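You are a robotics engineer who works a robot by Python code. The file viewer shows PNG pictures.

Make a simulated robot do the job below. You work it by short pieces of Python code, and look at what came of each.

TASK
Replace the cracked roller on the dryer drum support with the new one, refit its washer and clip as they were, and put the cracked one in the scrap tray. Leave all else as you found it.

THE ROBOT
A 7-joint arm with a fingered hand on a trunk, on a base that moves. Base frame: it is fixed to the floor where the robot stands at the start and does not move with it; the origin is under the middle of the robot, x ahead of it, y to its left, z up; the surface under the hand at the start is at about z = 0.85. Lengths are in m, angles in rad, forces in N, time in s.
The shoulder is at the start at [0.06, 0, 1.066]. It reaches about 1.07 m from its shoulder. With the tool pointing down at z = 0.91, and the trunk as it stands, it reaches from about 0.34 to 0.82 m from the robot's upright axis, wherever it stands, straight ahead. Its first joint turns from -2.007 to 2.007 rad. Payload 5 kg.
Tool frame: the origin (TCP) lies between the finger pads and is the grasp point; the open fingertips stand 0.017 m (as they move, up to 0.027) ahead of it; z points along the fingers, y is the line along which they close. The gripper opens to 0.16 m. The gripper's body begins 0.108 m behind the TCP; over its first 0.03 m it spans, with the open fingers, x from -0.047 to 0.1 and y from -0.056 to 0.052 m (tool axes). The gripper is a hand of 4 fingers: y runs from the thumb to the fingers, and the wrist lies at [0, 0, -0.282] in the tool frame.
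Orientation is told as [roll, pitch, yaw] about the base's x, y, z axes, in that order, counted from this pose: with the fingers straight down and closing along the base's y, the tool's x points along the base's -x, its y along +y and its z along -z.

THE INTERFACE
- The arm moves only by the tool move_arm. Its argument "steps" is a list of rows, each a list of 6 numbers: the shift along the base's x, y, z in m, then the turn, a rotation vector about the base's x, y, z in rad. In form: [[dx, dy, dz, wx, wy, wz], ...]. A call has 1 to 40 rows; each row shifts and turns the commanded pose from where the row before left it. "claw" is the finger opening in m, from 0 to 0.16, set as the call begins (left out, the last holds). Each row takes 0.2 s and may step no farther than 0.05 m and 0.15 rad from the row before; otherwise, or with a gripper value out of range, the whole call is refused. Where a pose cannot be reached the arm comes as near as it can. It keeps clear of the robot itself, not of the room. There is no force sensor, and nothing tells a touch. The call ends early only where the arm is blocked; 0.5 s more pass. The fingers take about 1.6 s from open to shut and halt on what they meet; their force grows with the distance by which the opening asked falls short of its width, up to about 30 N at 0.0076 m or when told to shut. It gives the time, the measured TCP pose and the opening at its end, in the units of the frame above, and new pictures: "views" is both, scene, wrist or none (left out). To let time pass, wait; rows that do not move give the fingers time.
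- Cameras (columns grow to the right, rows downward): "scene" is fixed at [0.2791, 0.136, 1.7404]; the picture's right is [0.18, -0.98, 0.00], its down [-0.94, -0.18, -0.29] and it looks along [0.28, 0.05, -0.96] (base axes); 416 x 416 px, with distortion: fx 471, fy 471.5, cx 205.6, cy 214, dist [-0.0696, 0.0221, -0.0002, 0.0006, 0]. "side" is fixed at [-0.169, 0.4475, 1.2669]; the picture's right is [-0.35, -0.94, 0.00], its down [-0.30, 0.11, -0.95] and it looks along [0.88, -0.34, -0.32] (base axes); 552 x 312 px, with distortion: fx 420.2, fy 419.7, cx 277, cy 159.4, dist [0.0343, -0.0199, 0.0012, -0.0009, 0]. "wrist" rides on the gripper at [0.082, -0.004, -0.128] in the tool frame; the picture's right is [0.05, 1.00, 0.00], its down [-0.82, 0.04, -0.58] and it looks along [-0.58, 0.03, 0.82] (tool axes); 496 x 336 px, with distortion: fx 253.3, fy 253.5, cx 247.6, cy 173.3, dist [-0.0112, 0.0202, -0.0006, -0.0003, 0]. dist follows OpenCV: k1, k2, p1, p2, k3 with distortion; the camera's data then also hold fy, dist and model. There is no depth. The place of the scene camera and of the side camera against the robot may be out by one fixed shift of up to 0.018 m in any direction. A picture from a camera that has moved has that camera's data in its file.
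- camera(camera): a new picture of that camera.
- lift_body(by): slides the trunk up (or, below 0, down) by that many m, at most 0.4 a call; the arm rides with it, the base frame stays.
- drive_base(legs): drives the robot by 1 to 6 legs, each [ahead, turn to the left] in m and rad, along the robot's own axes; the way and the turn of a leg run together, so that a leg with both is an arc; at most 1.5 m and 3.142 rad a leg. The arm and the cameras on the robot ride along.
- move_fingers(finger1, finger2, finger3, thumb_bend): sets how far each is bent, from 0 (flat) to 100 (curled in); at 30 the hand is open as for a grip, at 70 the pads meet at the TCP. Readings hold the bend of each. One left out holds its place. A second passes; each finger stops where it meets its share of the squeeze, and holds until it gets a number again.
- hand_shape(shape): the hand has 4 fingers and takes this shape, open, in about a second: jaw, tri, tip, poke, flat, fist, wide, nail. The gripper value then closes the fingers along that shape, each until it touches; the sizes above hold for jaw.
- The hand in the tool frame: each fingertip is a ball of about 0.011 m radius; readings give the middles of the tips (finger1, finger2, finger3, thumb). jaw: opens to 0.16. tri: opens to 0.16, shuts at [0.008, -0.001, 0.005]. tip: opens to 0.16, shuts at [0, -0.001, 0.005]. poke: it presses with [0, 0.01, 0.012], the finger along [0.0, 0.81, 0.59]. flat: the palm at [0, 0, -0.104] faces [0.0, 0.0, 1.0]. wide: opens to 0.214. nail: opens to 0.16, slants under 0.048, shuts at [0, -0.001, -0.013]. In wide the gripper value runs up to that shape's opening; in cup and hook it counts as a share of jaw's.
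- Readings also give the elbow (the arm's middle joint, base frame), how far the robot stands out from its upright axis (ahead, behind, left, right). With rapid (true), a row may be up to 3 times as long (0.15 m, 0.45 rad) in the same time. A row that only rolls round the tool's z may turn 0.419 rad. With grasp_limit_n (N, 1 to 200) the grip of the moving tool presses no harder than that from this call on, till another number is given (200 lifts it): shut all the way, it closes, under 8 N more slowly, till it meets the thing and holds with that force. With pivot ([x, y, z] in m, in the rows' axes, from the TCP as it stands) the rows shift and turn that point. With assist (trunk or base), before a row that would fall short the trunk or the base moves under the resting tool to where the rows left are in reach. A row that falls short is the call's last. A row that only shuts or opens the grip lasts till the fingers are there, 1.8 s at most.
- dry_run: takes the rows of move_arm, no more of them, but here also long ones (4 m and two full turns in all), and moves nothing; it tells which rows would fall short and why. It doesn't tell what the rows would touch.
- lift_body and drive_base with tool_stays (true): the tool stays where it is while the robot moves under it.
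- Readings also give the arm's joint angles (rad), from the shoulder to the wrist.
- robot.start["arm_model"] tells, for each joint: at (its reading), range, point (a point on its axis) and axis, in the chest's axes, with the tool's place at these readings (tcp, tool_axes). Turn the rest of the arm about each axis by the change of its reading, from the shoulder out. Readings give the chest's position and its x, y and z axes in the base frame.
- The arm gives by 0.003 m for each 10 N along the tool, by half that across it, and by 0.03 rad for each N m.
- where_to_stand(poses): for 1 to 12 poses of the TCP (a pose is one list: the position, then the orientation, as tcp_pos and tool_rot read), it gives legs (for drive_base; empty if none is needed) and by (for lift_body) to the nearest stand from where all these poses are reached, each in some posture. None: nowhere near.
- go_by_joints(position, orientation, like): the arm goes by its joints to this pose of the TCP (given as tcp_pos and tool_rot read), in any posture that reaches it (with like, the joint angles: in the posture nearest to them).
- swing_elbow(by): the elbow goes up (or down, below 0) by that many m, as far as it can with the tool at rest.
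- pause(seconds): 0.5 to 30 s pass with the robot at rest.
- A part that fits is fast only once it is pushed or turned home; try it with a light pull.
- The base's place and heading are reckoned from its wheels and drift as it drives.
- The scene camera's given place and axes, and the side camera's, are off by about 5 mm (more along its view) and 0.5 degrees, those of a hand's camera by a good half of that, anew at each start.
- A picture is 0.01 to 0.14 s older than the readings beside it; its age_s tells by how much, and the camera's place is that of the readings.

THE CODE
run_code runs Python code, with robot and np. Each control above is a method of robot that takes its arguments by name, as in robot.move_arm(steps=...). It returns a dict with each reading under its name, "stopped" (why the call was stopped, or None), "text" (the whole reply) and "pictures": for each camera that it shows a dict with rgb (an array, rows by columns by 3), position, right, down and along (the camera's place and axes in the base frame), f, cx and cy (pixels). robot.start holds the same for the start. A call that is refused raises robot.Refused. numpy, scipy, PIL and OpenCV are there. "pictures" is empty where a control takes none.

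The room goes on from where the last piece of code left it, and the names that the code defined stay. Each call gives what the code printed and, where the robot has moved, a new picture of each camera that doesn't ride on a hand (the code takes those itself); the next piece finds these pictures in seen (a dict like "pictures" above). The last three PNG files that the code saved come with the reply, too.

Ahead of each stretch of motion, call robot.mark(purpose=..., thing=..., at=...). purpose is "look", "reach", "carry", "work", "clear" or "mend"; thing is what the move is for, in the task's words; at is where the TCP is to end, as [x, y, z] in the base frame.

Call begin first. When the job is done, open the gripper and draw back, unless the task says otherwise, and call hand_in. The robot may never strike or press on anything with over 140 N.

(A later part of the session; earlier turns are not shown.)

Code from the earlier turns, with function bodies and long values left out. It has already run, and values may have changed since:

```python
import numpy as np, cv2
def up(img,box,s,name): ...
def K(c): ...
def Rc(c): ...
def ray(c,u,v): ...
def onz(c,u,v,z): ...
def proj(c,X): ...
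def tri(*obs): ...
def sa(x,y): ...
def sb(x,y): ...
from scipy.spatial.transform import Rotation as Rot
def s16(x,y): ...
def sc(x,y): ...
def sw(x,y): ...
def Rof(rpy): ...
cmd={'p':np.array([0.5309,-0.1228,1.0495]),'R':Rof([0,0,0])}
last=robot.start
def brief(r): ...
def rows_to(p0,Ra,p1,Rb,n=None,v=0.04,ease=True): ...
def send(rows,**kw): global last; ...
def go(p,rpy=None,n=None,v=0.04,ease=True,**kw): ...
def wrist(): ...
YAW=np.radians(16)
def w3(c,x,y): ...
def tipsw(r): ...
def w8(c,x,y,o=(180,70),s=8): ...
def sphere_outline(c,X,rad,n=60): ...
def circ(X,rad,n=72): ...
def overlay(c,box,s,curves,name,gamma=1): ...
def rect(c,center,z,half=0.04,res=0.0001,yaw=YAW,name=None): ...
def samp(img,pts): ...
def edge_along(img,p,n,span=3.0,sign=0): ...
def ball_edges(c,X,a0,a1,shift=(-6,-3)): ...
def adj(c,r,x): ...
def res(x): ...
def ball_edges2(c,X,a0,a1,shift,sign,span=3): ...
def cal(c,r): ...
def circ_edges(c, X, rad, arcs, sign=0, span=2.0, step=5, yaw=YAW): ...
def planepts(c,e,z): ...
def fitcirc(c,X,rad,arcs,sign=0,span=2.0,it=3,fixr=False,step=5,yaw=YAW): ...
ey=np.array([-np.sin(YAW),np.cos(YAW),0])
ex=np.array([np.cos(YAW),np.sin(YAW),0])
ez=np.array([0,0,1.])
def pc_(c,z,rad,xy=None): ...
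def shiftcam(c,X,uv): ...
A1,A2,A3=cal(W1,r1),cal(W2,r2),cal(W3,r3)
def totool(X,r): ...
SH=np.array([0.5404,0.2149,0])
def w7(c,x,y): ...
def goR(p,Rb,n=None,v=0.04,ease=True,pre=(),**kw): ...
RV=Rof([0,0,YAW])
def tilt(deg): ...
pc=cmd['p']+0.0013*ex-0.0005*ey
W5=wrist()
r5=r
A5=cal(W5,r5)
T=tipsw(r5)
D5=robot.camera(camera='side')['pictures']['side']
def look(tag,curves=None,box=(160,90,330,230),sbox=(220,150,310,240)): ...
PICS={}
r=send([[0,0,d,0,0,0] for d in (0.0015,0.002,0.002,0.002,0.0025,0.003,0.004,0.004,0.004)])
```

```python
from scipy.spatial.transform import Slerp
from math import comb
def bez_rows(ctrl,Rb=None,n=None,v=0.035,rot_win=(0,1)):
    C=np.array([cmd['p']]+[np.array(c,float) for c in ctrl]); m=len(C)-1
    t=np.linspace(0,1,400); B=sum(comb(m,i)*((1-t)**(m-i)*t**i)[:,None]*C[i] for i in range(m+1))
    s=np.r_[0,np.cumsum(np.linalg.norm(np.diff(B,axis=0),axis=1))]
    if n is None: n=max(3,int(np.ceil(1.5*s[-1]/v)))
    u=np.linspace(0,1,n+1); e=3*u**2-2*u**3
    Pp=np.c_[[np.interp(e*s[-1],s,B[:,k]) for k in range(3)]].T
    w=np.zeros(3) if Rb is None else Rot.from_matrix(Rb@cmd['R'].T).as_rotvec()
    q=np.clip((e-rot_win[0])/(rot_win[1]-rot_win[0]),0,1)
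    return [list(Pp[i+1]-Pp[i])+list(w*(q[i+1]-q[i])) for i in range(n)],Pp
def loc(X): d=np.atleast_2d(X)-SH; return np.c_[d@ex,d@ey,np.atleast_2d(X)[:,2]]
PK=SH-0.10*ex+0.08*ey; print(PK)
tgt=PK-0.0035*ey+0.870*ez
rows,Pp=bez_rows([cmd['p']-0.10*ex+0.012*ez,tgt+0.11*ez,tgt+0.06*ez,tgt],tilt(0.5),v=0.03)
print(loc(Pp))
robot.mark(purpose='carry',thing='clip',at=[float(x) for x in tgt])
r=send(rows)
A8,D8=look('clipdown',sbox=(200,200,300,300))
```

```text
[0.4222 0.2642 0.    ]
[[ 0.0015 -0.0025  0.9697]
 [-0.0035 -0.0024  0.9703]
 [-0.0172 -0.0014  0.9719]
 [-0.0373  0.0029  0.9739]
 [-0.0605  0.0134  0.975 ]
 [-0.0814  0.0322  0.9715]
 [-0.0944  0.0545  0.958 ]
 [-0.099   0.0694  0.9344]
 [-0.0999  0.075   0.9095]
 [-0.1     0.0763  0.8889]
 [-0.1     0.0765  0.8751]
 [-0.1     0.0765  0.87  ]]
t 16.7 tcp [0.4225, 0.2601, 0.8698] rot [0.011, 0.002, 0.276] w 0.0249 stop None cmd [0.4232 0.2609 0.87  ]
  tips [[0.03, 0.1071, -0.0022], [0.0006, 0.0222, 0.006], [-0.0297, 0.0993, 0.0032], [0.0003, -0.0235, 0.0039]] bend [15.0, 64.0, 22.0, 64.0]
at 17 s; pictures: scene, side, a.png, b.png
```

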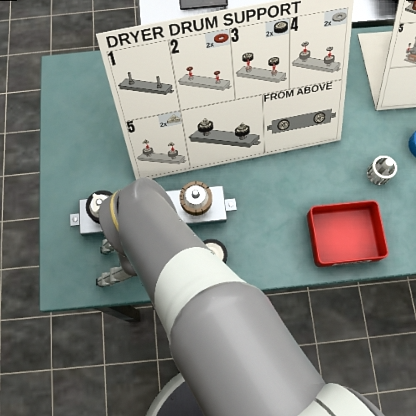

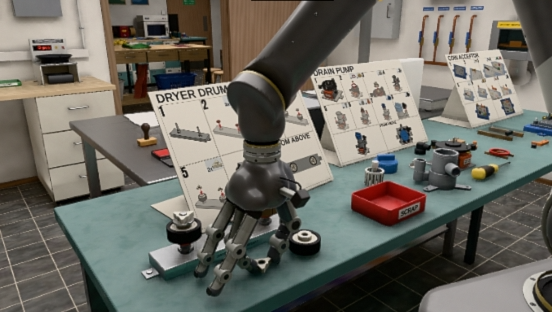

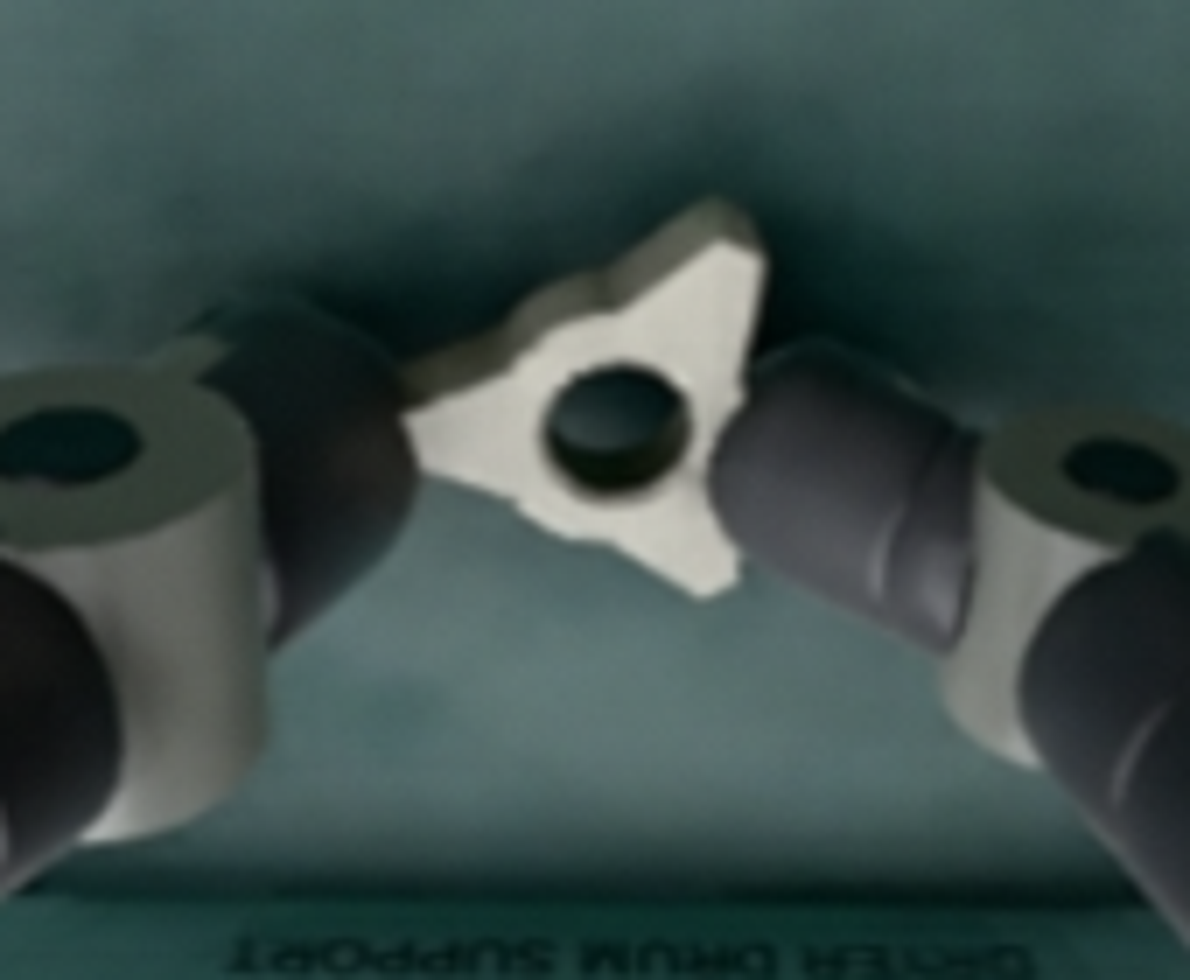

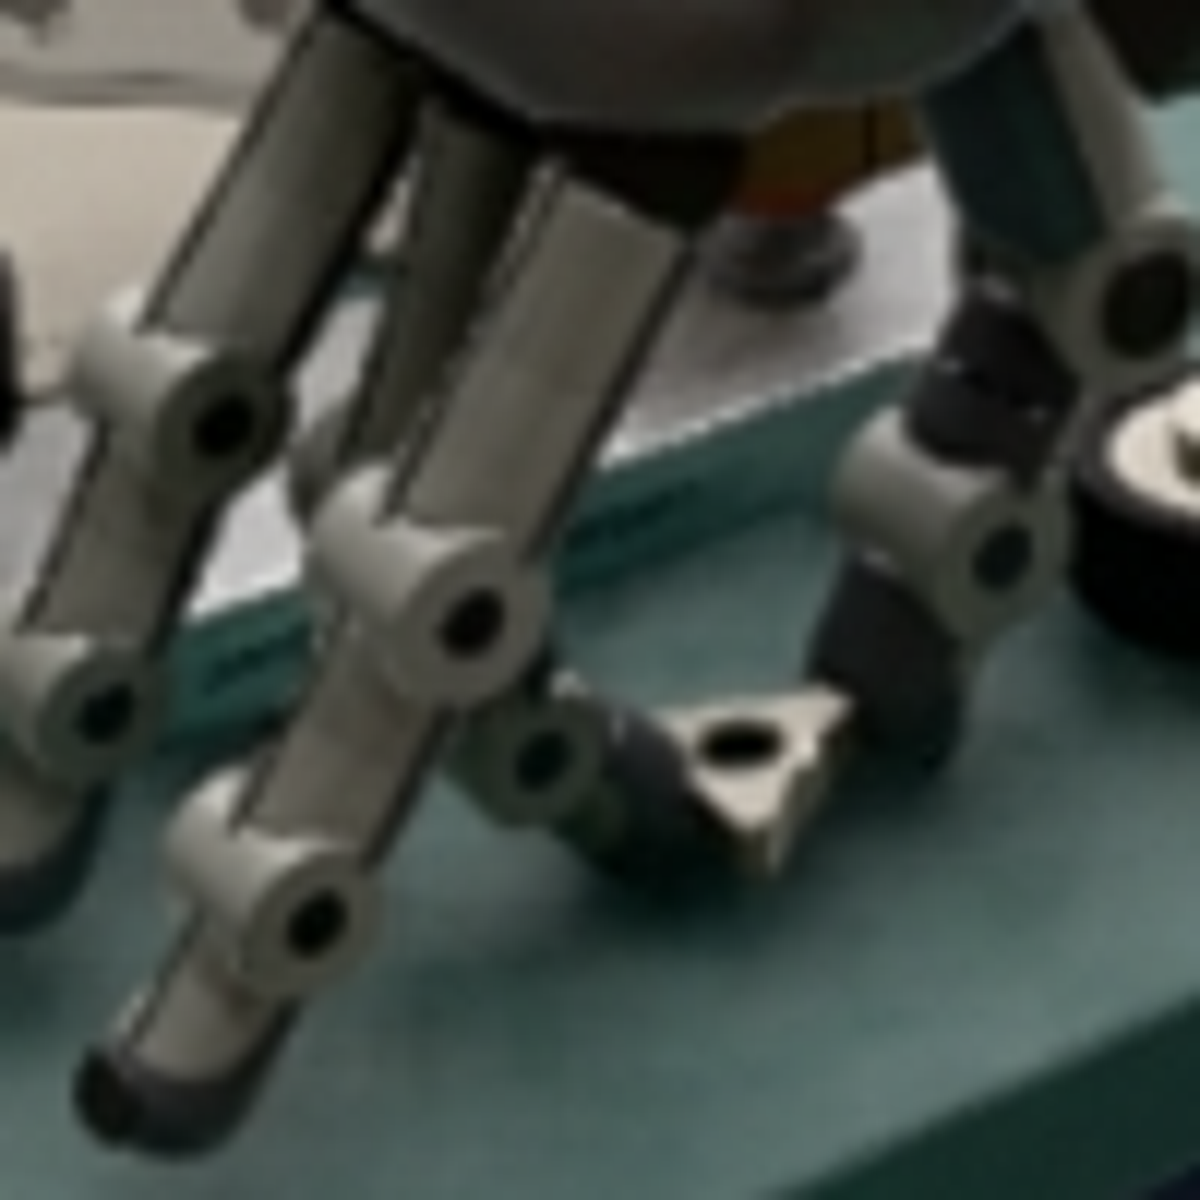

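```python
X1,e=tri(w3(A1,801,255),w3(A2,565,187)); print('near corner',loc(X1),e)
X2,e=tri(w3(A1,790,424),w3(A2,584,393)); print('far corner',loc(X2),e)
up(A8['rgb'],(0,150,496,336),3,'a.png')
def edge_v(c,u,v,span=4,sign=0): return edge_along(c['rgb'],np.array([u,v],float),np.array([0,1.]),span,sign)
g=A8['rgb'].astype(float).mean(2)
print(np.c_[np.arange(205,262),g[205:262,240:256].mean(1)].round(0).tolist())
for v in (217,218,219):
    o,d=ray(A8,248,v); 
    for exo in(-0.034,-0.035): 
        t=(exo-(o-SH)@ex)/(d@ex); print(v,exo,loc(o+t*d))
```

```text
near corner [[-0.0325 -0.0545  0.8678]] [np.float64(0.00044084995700665274), np.float64(0.00044084995700659327)]
far corner [[ 0.033  -0.0531  0.871 ]] [np.float64(0.00021460739885617635), np.float64(0.0002146073988557669)]
[[205.0, 86.0], [206.0, 83.0], [207.0, 79.0], [208.0, 74.0], [209.0, 68.0], [210.0, 63.0], [211.0, 59.0], [212.0, 54.0], [213.0, 48.0], [214.0, 42.0], [215.0, 35.0], [216.0, 31.0], [217.0, 27.0], [218.0, 25.0], [219.0, 30.0], [220.0, 34.0], [221.0, 35.0], [222.0, 35.0], [223.0, 36.0], [224.0, 32.0], [225.0, 26.0], [226.0, 28.0], [227.0, 30.0], [228.0, 33.0], [229.0, 42.0], [230.0, 48.0], [231.0, 50.0], [232.0, 51.0], [233.0, 54.0], [234.0, 62.0], [235.0, 68.0], [236.0, 67.0], [237.0, 83.0], [238.0, 139.0], [239.0, 208.0], [240.0, 224.0], [241.0, 219.0], [242.0, 216.0], [243.0, 216.0], [244.0, 214.0], [245.0, 212.0], [246.0, 210.0], [247.0, 210.0], [248.0, 207.0], [249.0, 204.0], [250.0, 203.0], [251.0, 202.0], [252.0, 200.0], [253.0, 199.0], [254.0, 196.0], [255.0, 194.0], [256.0, 192.0], [257.0, 189.0], [258.0, 186.0], [259.0, 185.0], [260.0, 183.0], [261.0, 182.0]]
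217 -0.034 [[-0.034   0.0847  0.8477]]
217 -0.035 [[-0.035   0.0846  0.8487]]
218 -0.034 [[-0.034   0.0847  0.8488]]
218 -0.035 [[-0.035   0.0846  0.8498]]
219 -0.034 [[-0.034   0.0847  0.8499]]
219 -0.035 [[-0.035   0.0846  0.8508]]
at 17 s; pictures: a.png
```

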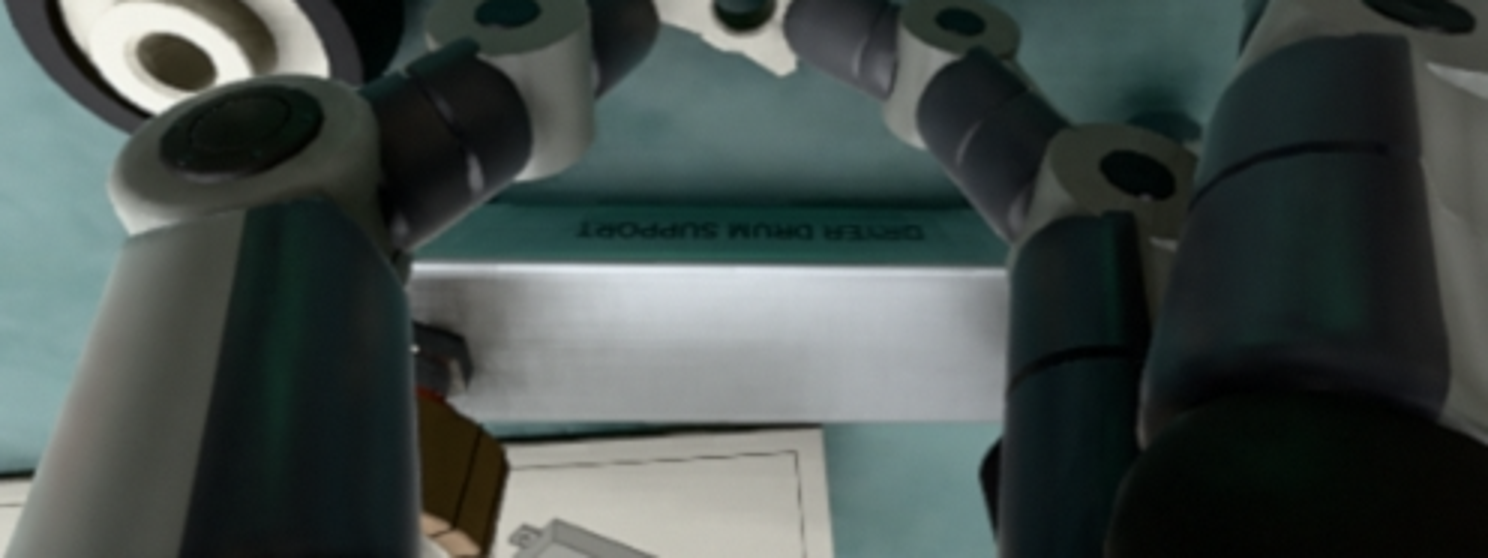

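```python
robot.mark(purpose='carry',thing='clip',at=[float(x) for x in cmd['p']-0.0045*ez])
r=send([[0,0,-0.003,0,0,0],[0,0,-0.0015,0,0,0]])
A9,D9=look('clipset',sbox=(200,200,300,300))
P_clip_park=cmd['p'].copy()
robot.mark(purpose='clear',thing='clip',at=[float(x) for x in cmd['p']])
r=send([[0]*6],claw=0.046)
A10,D10=look('clipfree',sbox=(200,200,300,300))
up(A9['rgb'],(160,90,330,230),7,'c.png')
```

```text
t 17.1 tcp [0.4219, 0.2601, 0.869] rot [0.006, 0.0, 0.277] w 0.0251 stop None cmd [0.4232 0.2609 0.8655]
  tips [[0.03, 0.1071, -0.0022], [-0.0004, 0.0232, 0.006], [-0.0297, 0.0993, 0.0032], [-0.0005, -0.0231, 0.004]] bend [15.0, 64.0, 22.0, 64.0]
t 18.6 tcp [0.4224, 0.2604, 0.8684] rot [0.004, 0.0, 0.278] w 0.047 stop None cmd [0.4232 0.2609 0.8655]
  tips [[0.0295, 0.1182, -0.0098], [0.0, 0.0297, 0.0049], [-0.0298, 0.1208, -0.0117], [-0.0006, -0.036, 0.0032]] bend [6.0, 61.0, 5.0, 58.0]
at 19 s; pictures: scene, side, a.png, b.png, c.png
```

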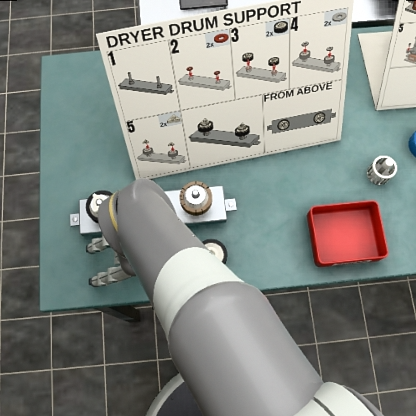

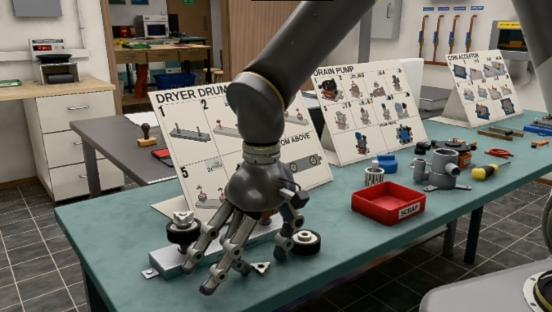

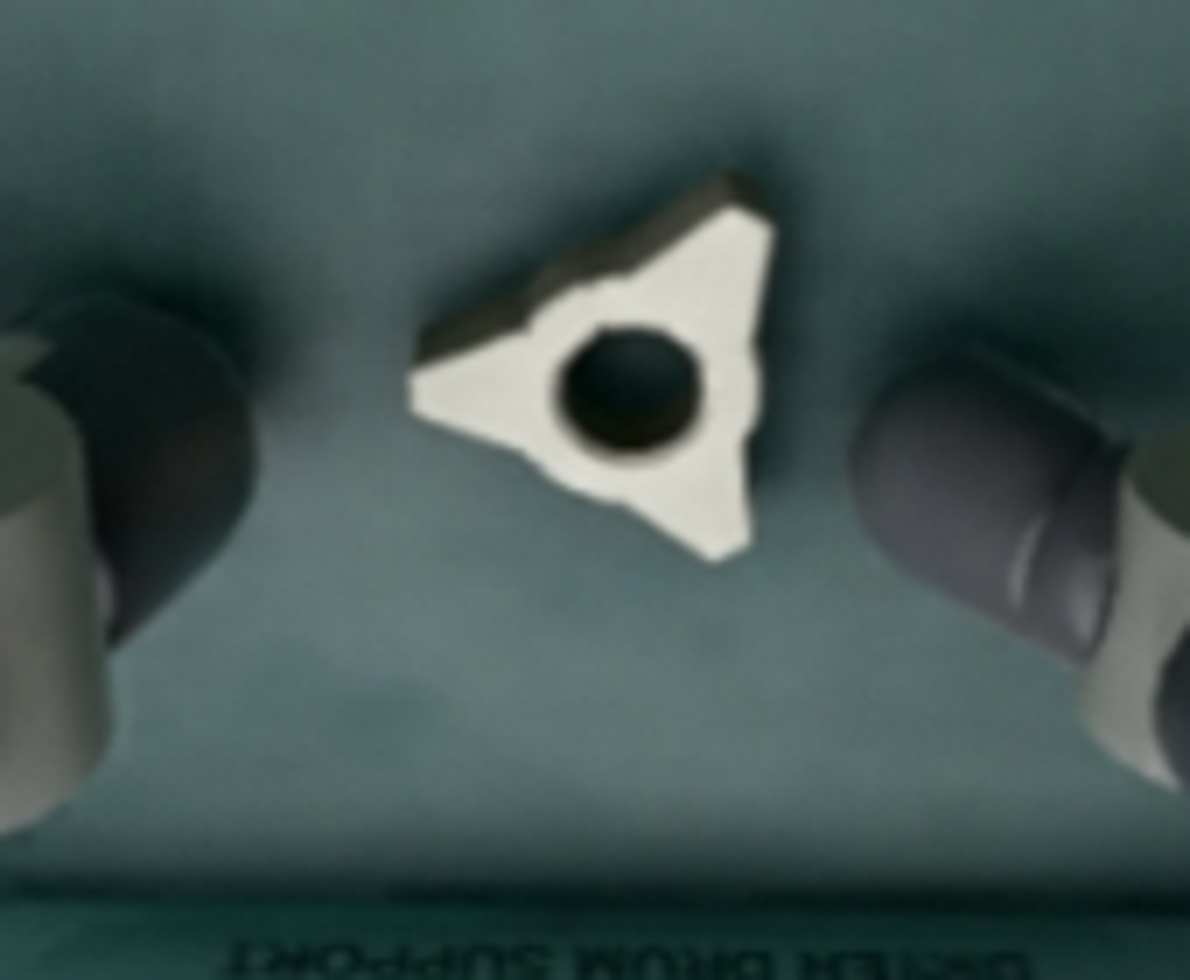

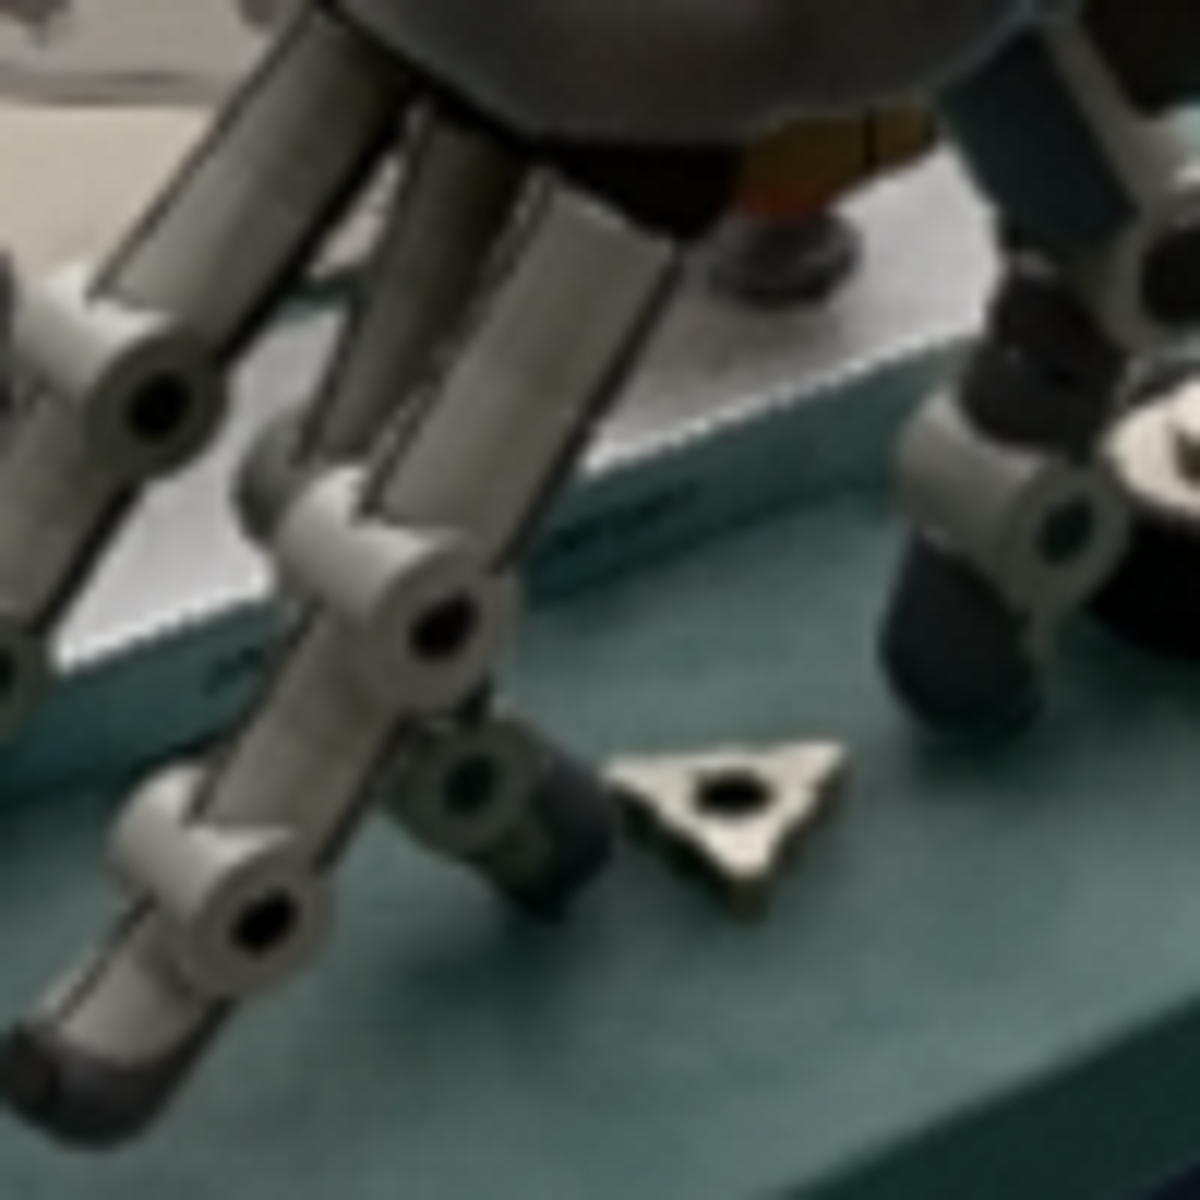

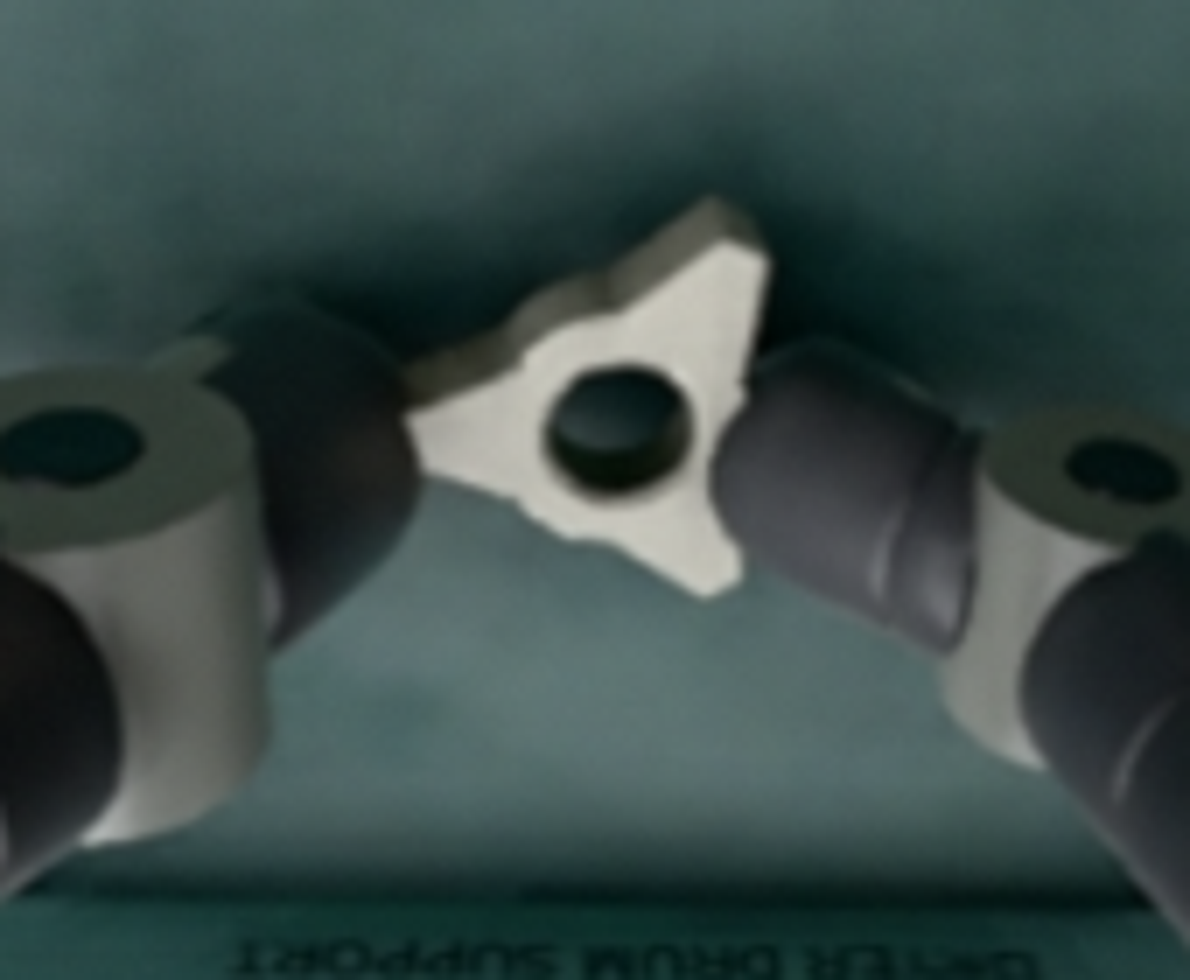

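```python
TABLE=0.849
a=fitcirc(A10,onz(*w7(A10,630,390),TABLE+0.007),0.0068,[(0,350)],1,span=2,step=10); print('clip hole',a[0],a[1],loc(a[0]),totool(a[0],last)); CLIP=a[0].copy()
tgt=SH+0.0005*ex+0.001*ey+0.968*ez
rows,Pp=bez_rows([cmd['p']+0.09*ez,cmd['p']+0.125*ez-0.04*ey,tgt-0.05*ex+0.01*ez,tgt],RV,v=0.035)
print(loc(Pp))
robot.mark(purpose='reach',thing='cracked roller',at=[float(x) for x in SH+0.917*ez])
r=send(rows)
r=robot.hand_shape(shape='jaw'); last=r; brief(r)
A11,D11=look('overroller',lambda A:[pc_(A,0.9435,0.0046),pc_(A,0.9325,0.0173),pc_(A,0.9215,0.029)],box=(160,60,330,200))
```

```text
clip hole [0.4184 0.2631 0.856 ] 0.006390791094978993 [[-0.104  0.08   0.856]] [0.0031 0.0037 0.0124]
[[-0.1     0.0765  0.8655]
 [-0.1     0.0764  0.8714]
 [-0.0999  0.0755  0.8876]
 [-0.0994  0.072   0.9111]
 [-0.0968  0.063   0.9383]
 [-0.0876  0.0461  0.9628]
 [-0.0679  0.0255  0.9751]
 [-0.0433  0.0107  0.9757]
 [-0.021   0.0034  0.9723]
 [-0.0053  0.0012  0.9692]
 [ 0.0005  0.001   0.968 ]]
t 21.0 tcp [0.5426, 0.2151, 0.9678] rot [0.002, 0.0, 0.28] w 0.0461 stop None cmd [0.5406 0.216  0.968 ]
  tips [[0.0305, 0.124, -0.0143], [-0.0002, 0.0339, 0.0064], [-0.0304, 0.1254, -0.0153], [0.0, -0.036, 0.0046]] bend [2.0, 58.0, 2.0, 58.0]
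t 21.9 tcp [0.5422, 0.2152, 0.9681] rot [0.002, -0.002, 0.28] w 0.1595 stop None cmd [0.5406 0.216  0.968 ]
  tips [[0.0303, 0.0894, 0.0088], [0.0002, 0.0888, 0.0069], [-0.0301, 0.0915, 0.0057], [0.0002, -0.0894, 0.0064]] bend [28.0, 31.0, 29.0, 32.0]
at 22 s; pictures: scene, side, a.png, b.png
```

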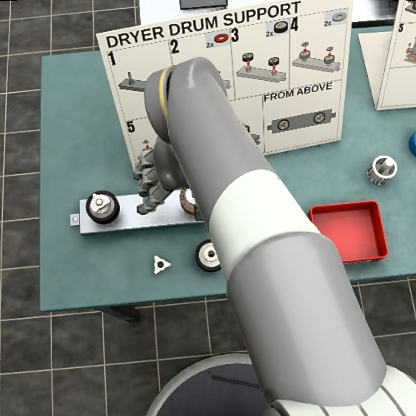

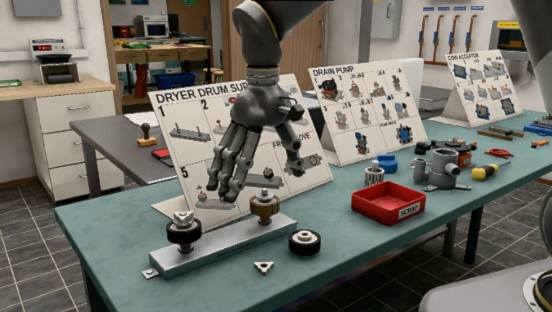

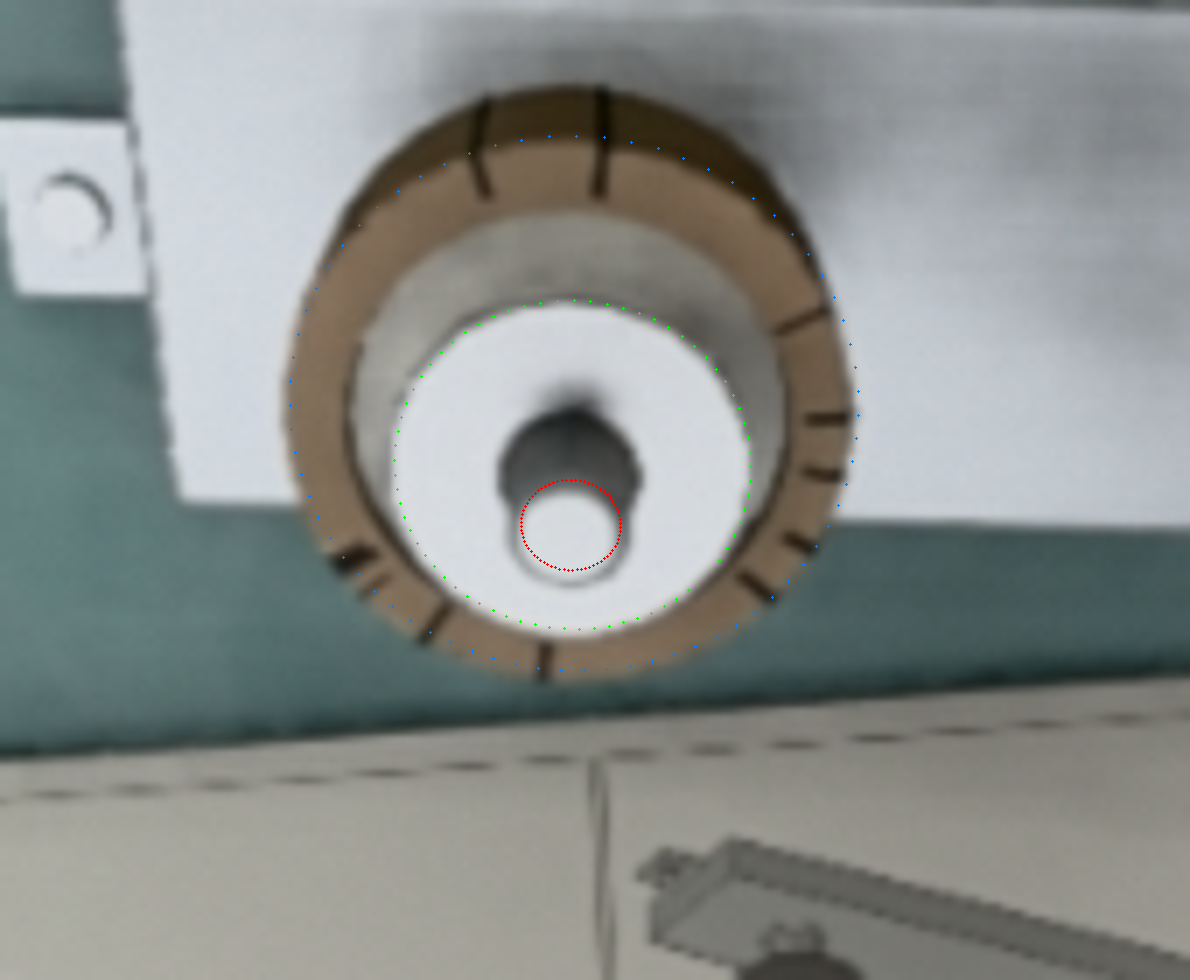

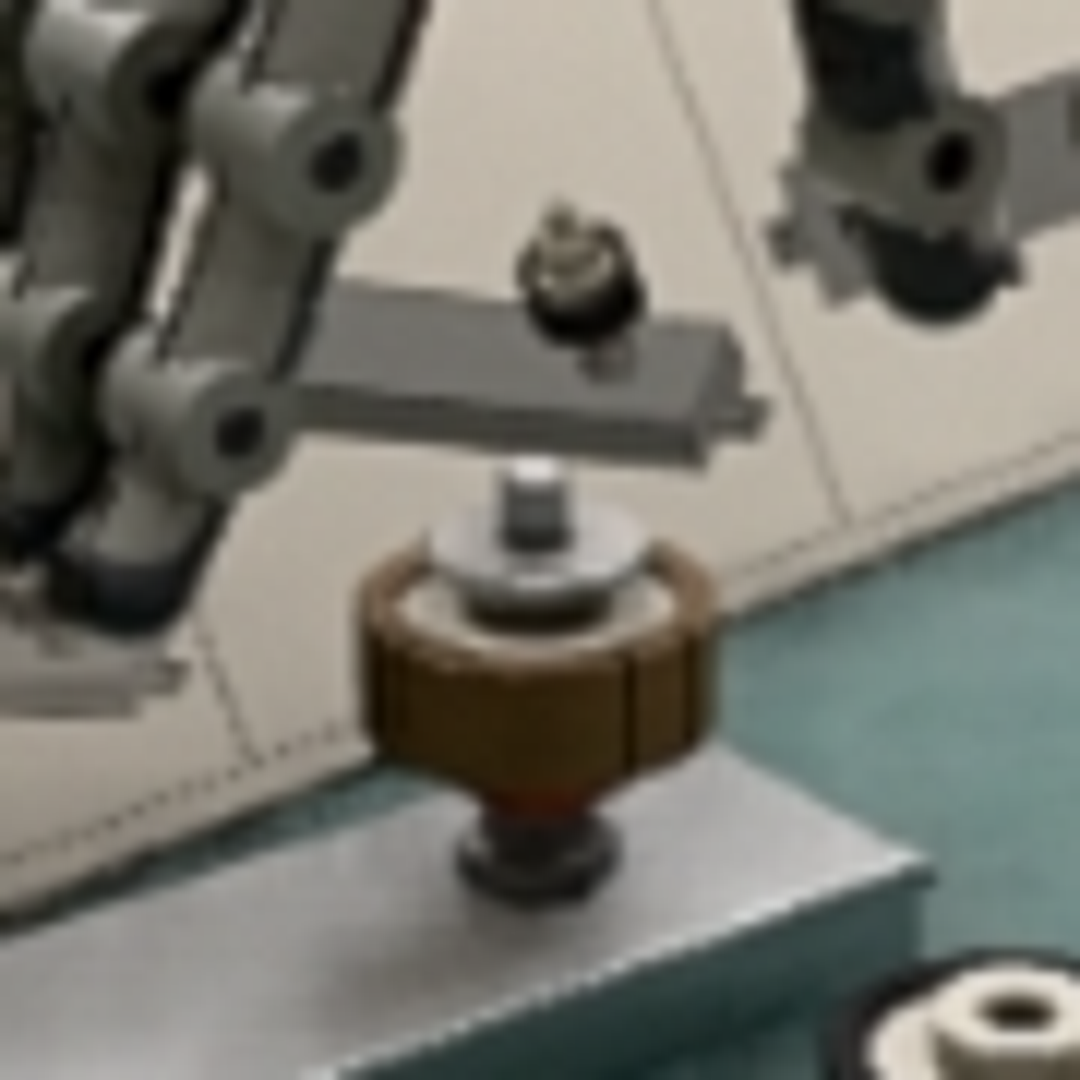

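```python
a=fitcirc(A11,[*SH[:2],0.9325],0.0173,[(0,355)],-1); print('washer',loc(a[0]),a[1],a[3])
a=fitcirc(A11,[*SH[:2],0.9325],0.0067,[(-200,20)],1,step=10); print('washer hole',loc(a[0]),a[1],a[3])
a=fitcirc(A11,[*SH[:2],0.9215],0.029,[(-120,-60),(20,160)],0); print('tyre',loc(a[0]),a[1],a[3])
a=fitcirc(A11,onz(A11,160+571/7-.5,60+532/7-.5,0.9435),0.0046,[(-180,0)],-1,step=10,span=1.5); print('shaft top',loc(a[0]),a[1],a[3])
tgt=SH+0.001*ex+0.0008*ey+0.917*ez
robot.mark(purpose='reach',thing='cracked roller',at=[float(x) for x in tgt])
r=go(tgt,n=6,claw=0.078)
A12,D12=look('atroller',lambda A:[pc_(A,0.9435,0.0046),pc_(A,0.9325,0.0173),pc_(A,0.9215,0.029)]+[sphere_outline(A,t,0.0105) for t in tipsw(last)],box=(130,80,360,250))
```

```text
washer [[ 0.0005 -0.0003  0.9325]] 0.017471336882837318 0.10401731273694016
washer hole [[ 0.0004 -0.0003  0.9325]] 0.006975322837321282 0.05154220585195778
tyre [[ 0.001  -0.0007  0.9215]] 0.029339737834820093 0.13228586493083289
shaft top [[ 0.0011 -0.0003  0.9435]] 0.004517783632216948 0.06490604842325498
t 23.6 tcp [0.5423, 0.2168, 0.9176] rot [0.004, -0.002, 0.28] w 0.0849 stop None cmd [0.5411 0.2159 0.917 ]
  tips [[0.03, 0.0505, 0.0069], [0.0004, 0.0496, 0.0059], [-0.03, 0.0499, 0.0067], [0.0002, -0.0566, 0.0039]] bend [50.0, 50.0, 50.0, 47.0]
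at 24 s; pictures: scene, side, a.png, b.png
```

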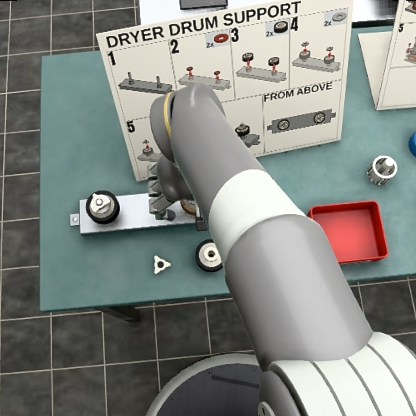

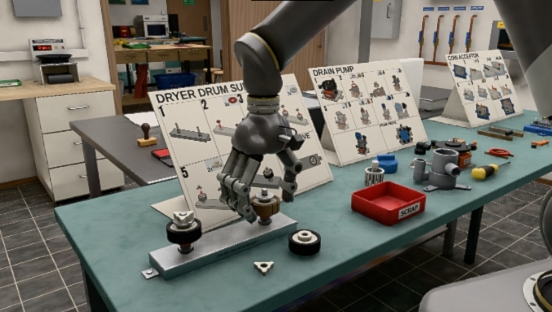

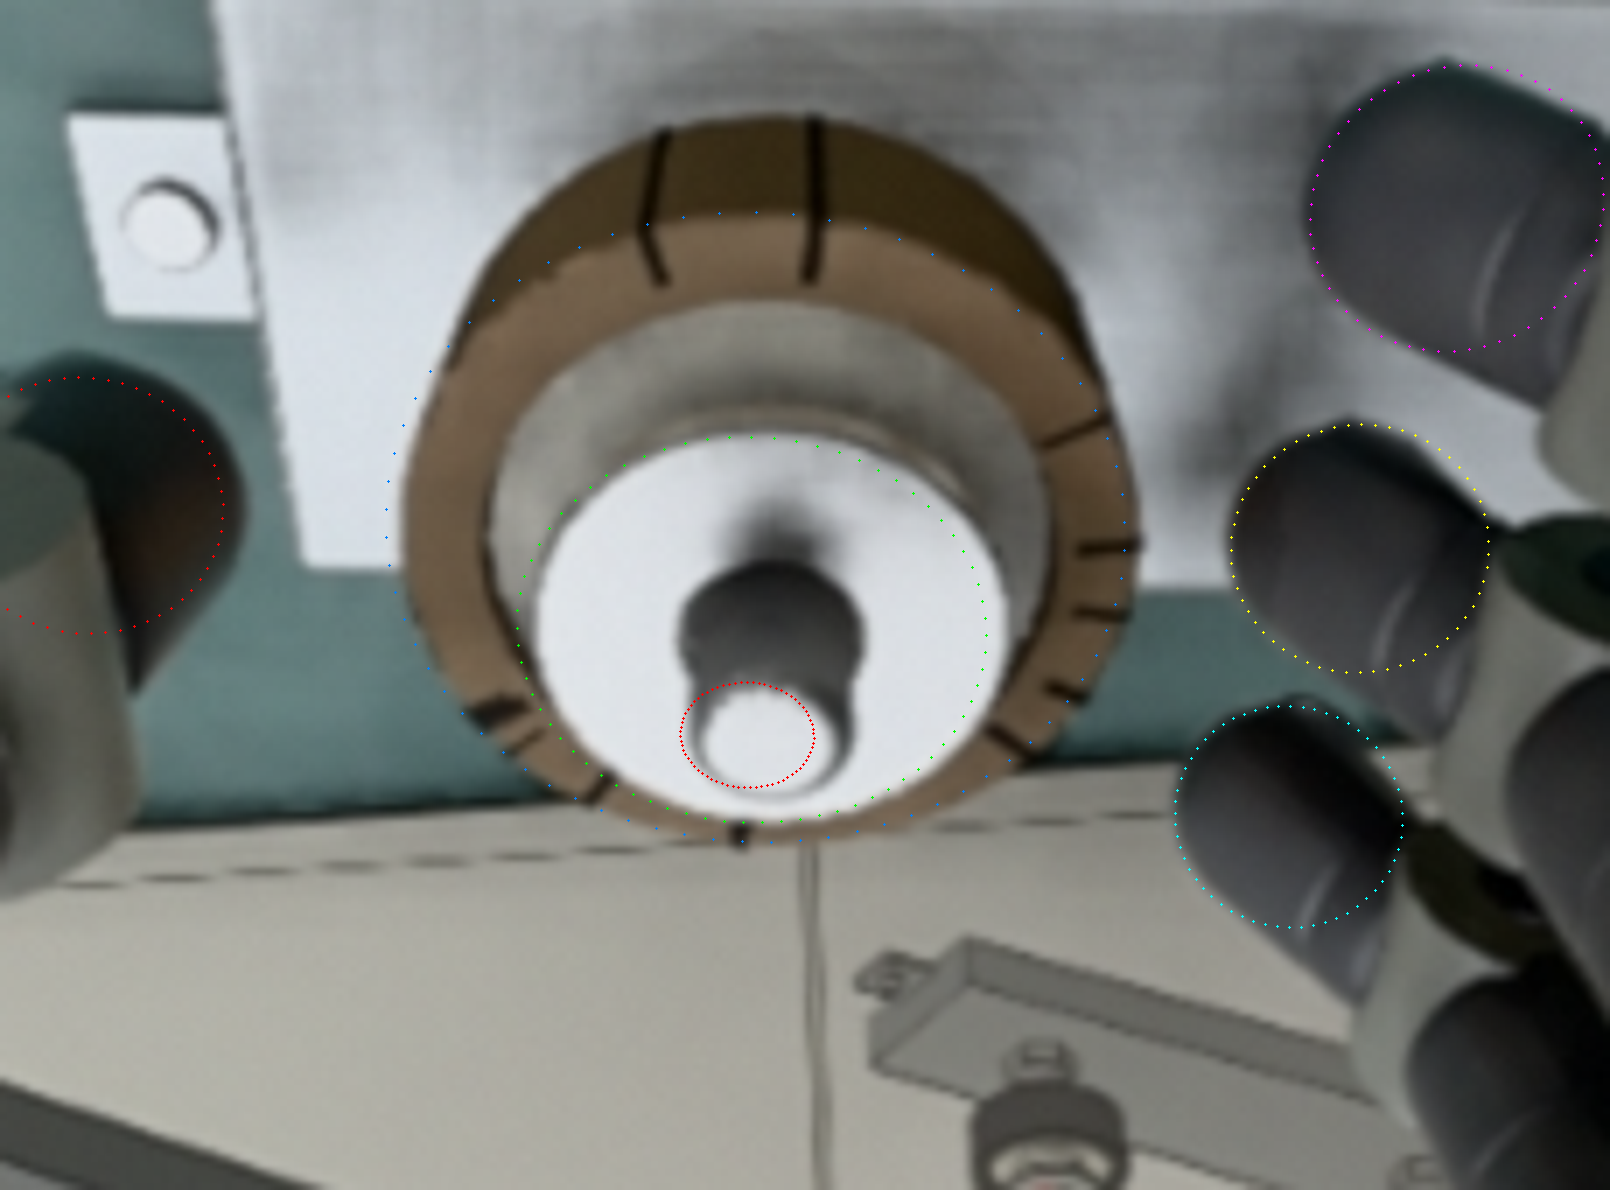

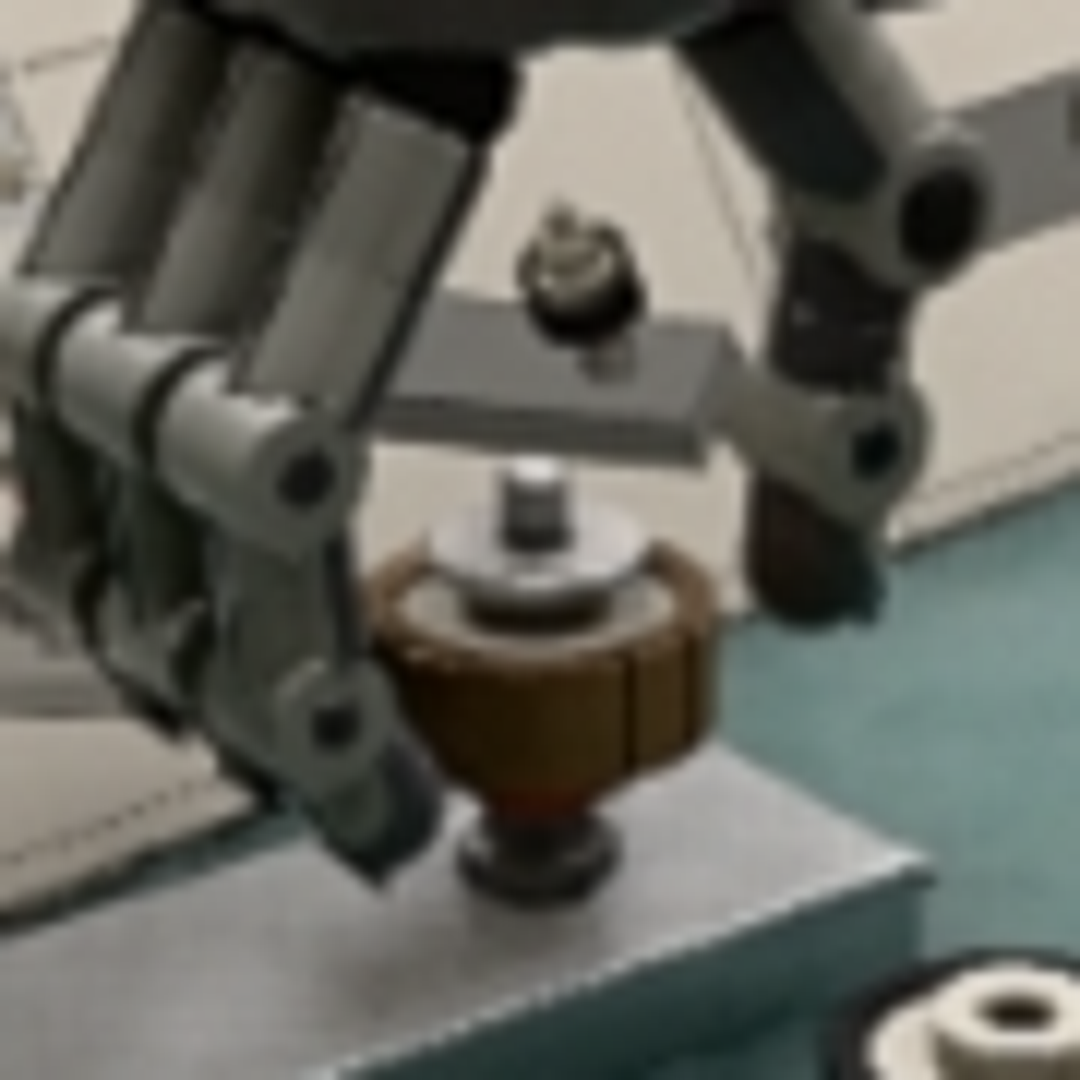

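```python
a=fitcirc(A12,onz(A12,130+772/7-.5,80+628/7-.5,0.9325),0.0174,[(0,355)],-1); print('washer in tool',totool(a[0],last),a[1],a[3])
robot.mark(purpose='reach',thing='cracked roller',at=[float(x) for x in cmd['p']])
r=send([[0]*6],claw=0.0,grasp_limit_n=16)
A13,D13=look('rollergrip',box=(130,80,360,250)); up(A13['rgb'],(130,80,360,250),7,'c.png')
P_roller_on=cmd['p'].copy()
robot.mark(purpose='work',thing='cracked roller',at=[float(x) for x in cmd['p']+0.056*ez])
r=send([[0,0,d,0,0,0] for d in (0.002,0.003,0.003)])
A14,D14=look('rollerlift',box=(130,80,360,250))
```

```text
washer in tool [ 0.0026  0.0002 -0.0149] 0.01735866148566241 0.045331394971559816
t 25.8 tcp [0.5422, 0.2168, 0.9174] rot [0.004, -0.002, 0.28] w 0.0484 stop None cmd [0.5411 0.2159 0.917 ]
  tips [[0.0291, 0.028, 0.0077], [-0.0001, 0.0402, 0.0068], [-0.0301, 0.0242, 0.0062], [-0.0002, -0.0425, 0.0041]] bend [61.0, 55.0, 63.0, 55.0]
t 26.9 tcp [0.5422, 0.2152, 0.9241] rot [0.004, -0.002, 0.28] w 0.043 stop None cmd [0.5411 0.2159 0.925 ]
  tips [[0.0302, 0.0243, 0.0064], [0.0002, 0.0371, 0.0062], [-0.0287, 0.0184, 0.0066], [-0.0005, -0.0393, 0.0047]] bend [62.0, 57.0, 67.0, 56.0]
at 27 s; pictures: scene, side, c.png, a.png, b.png
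```

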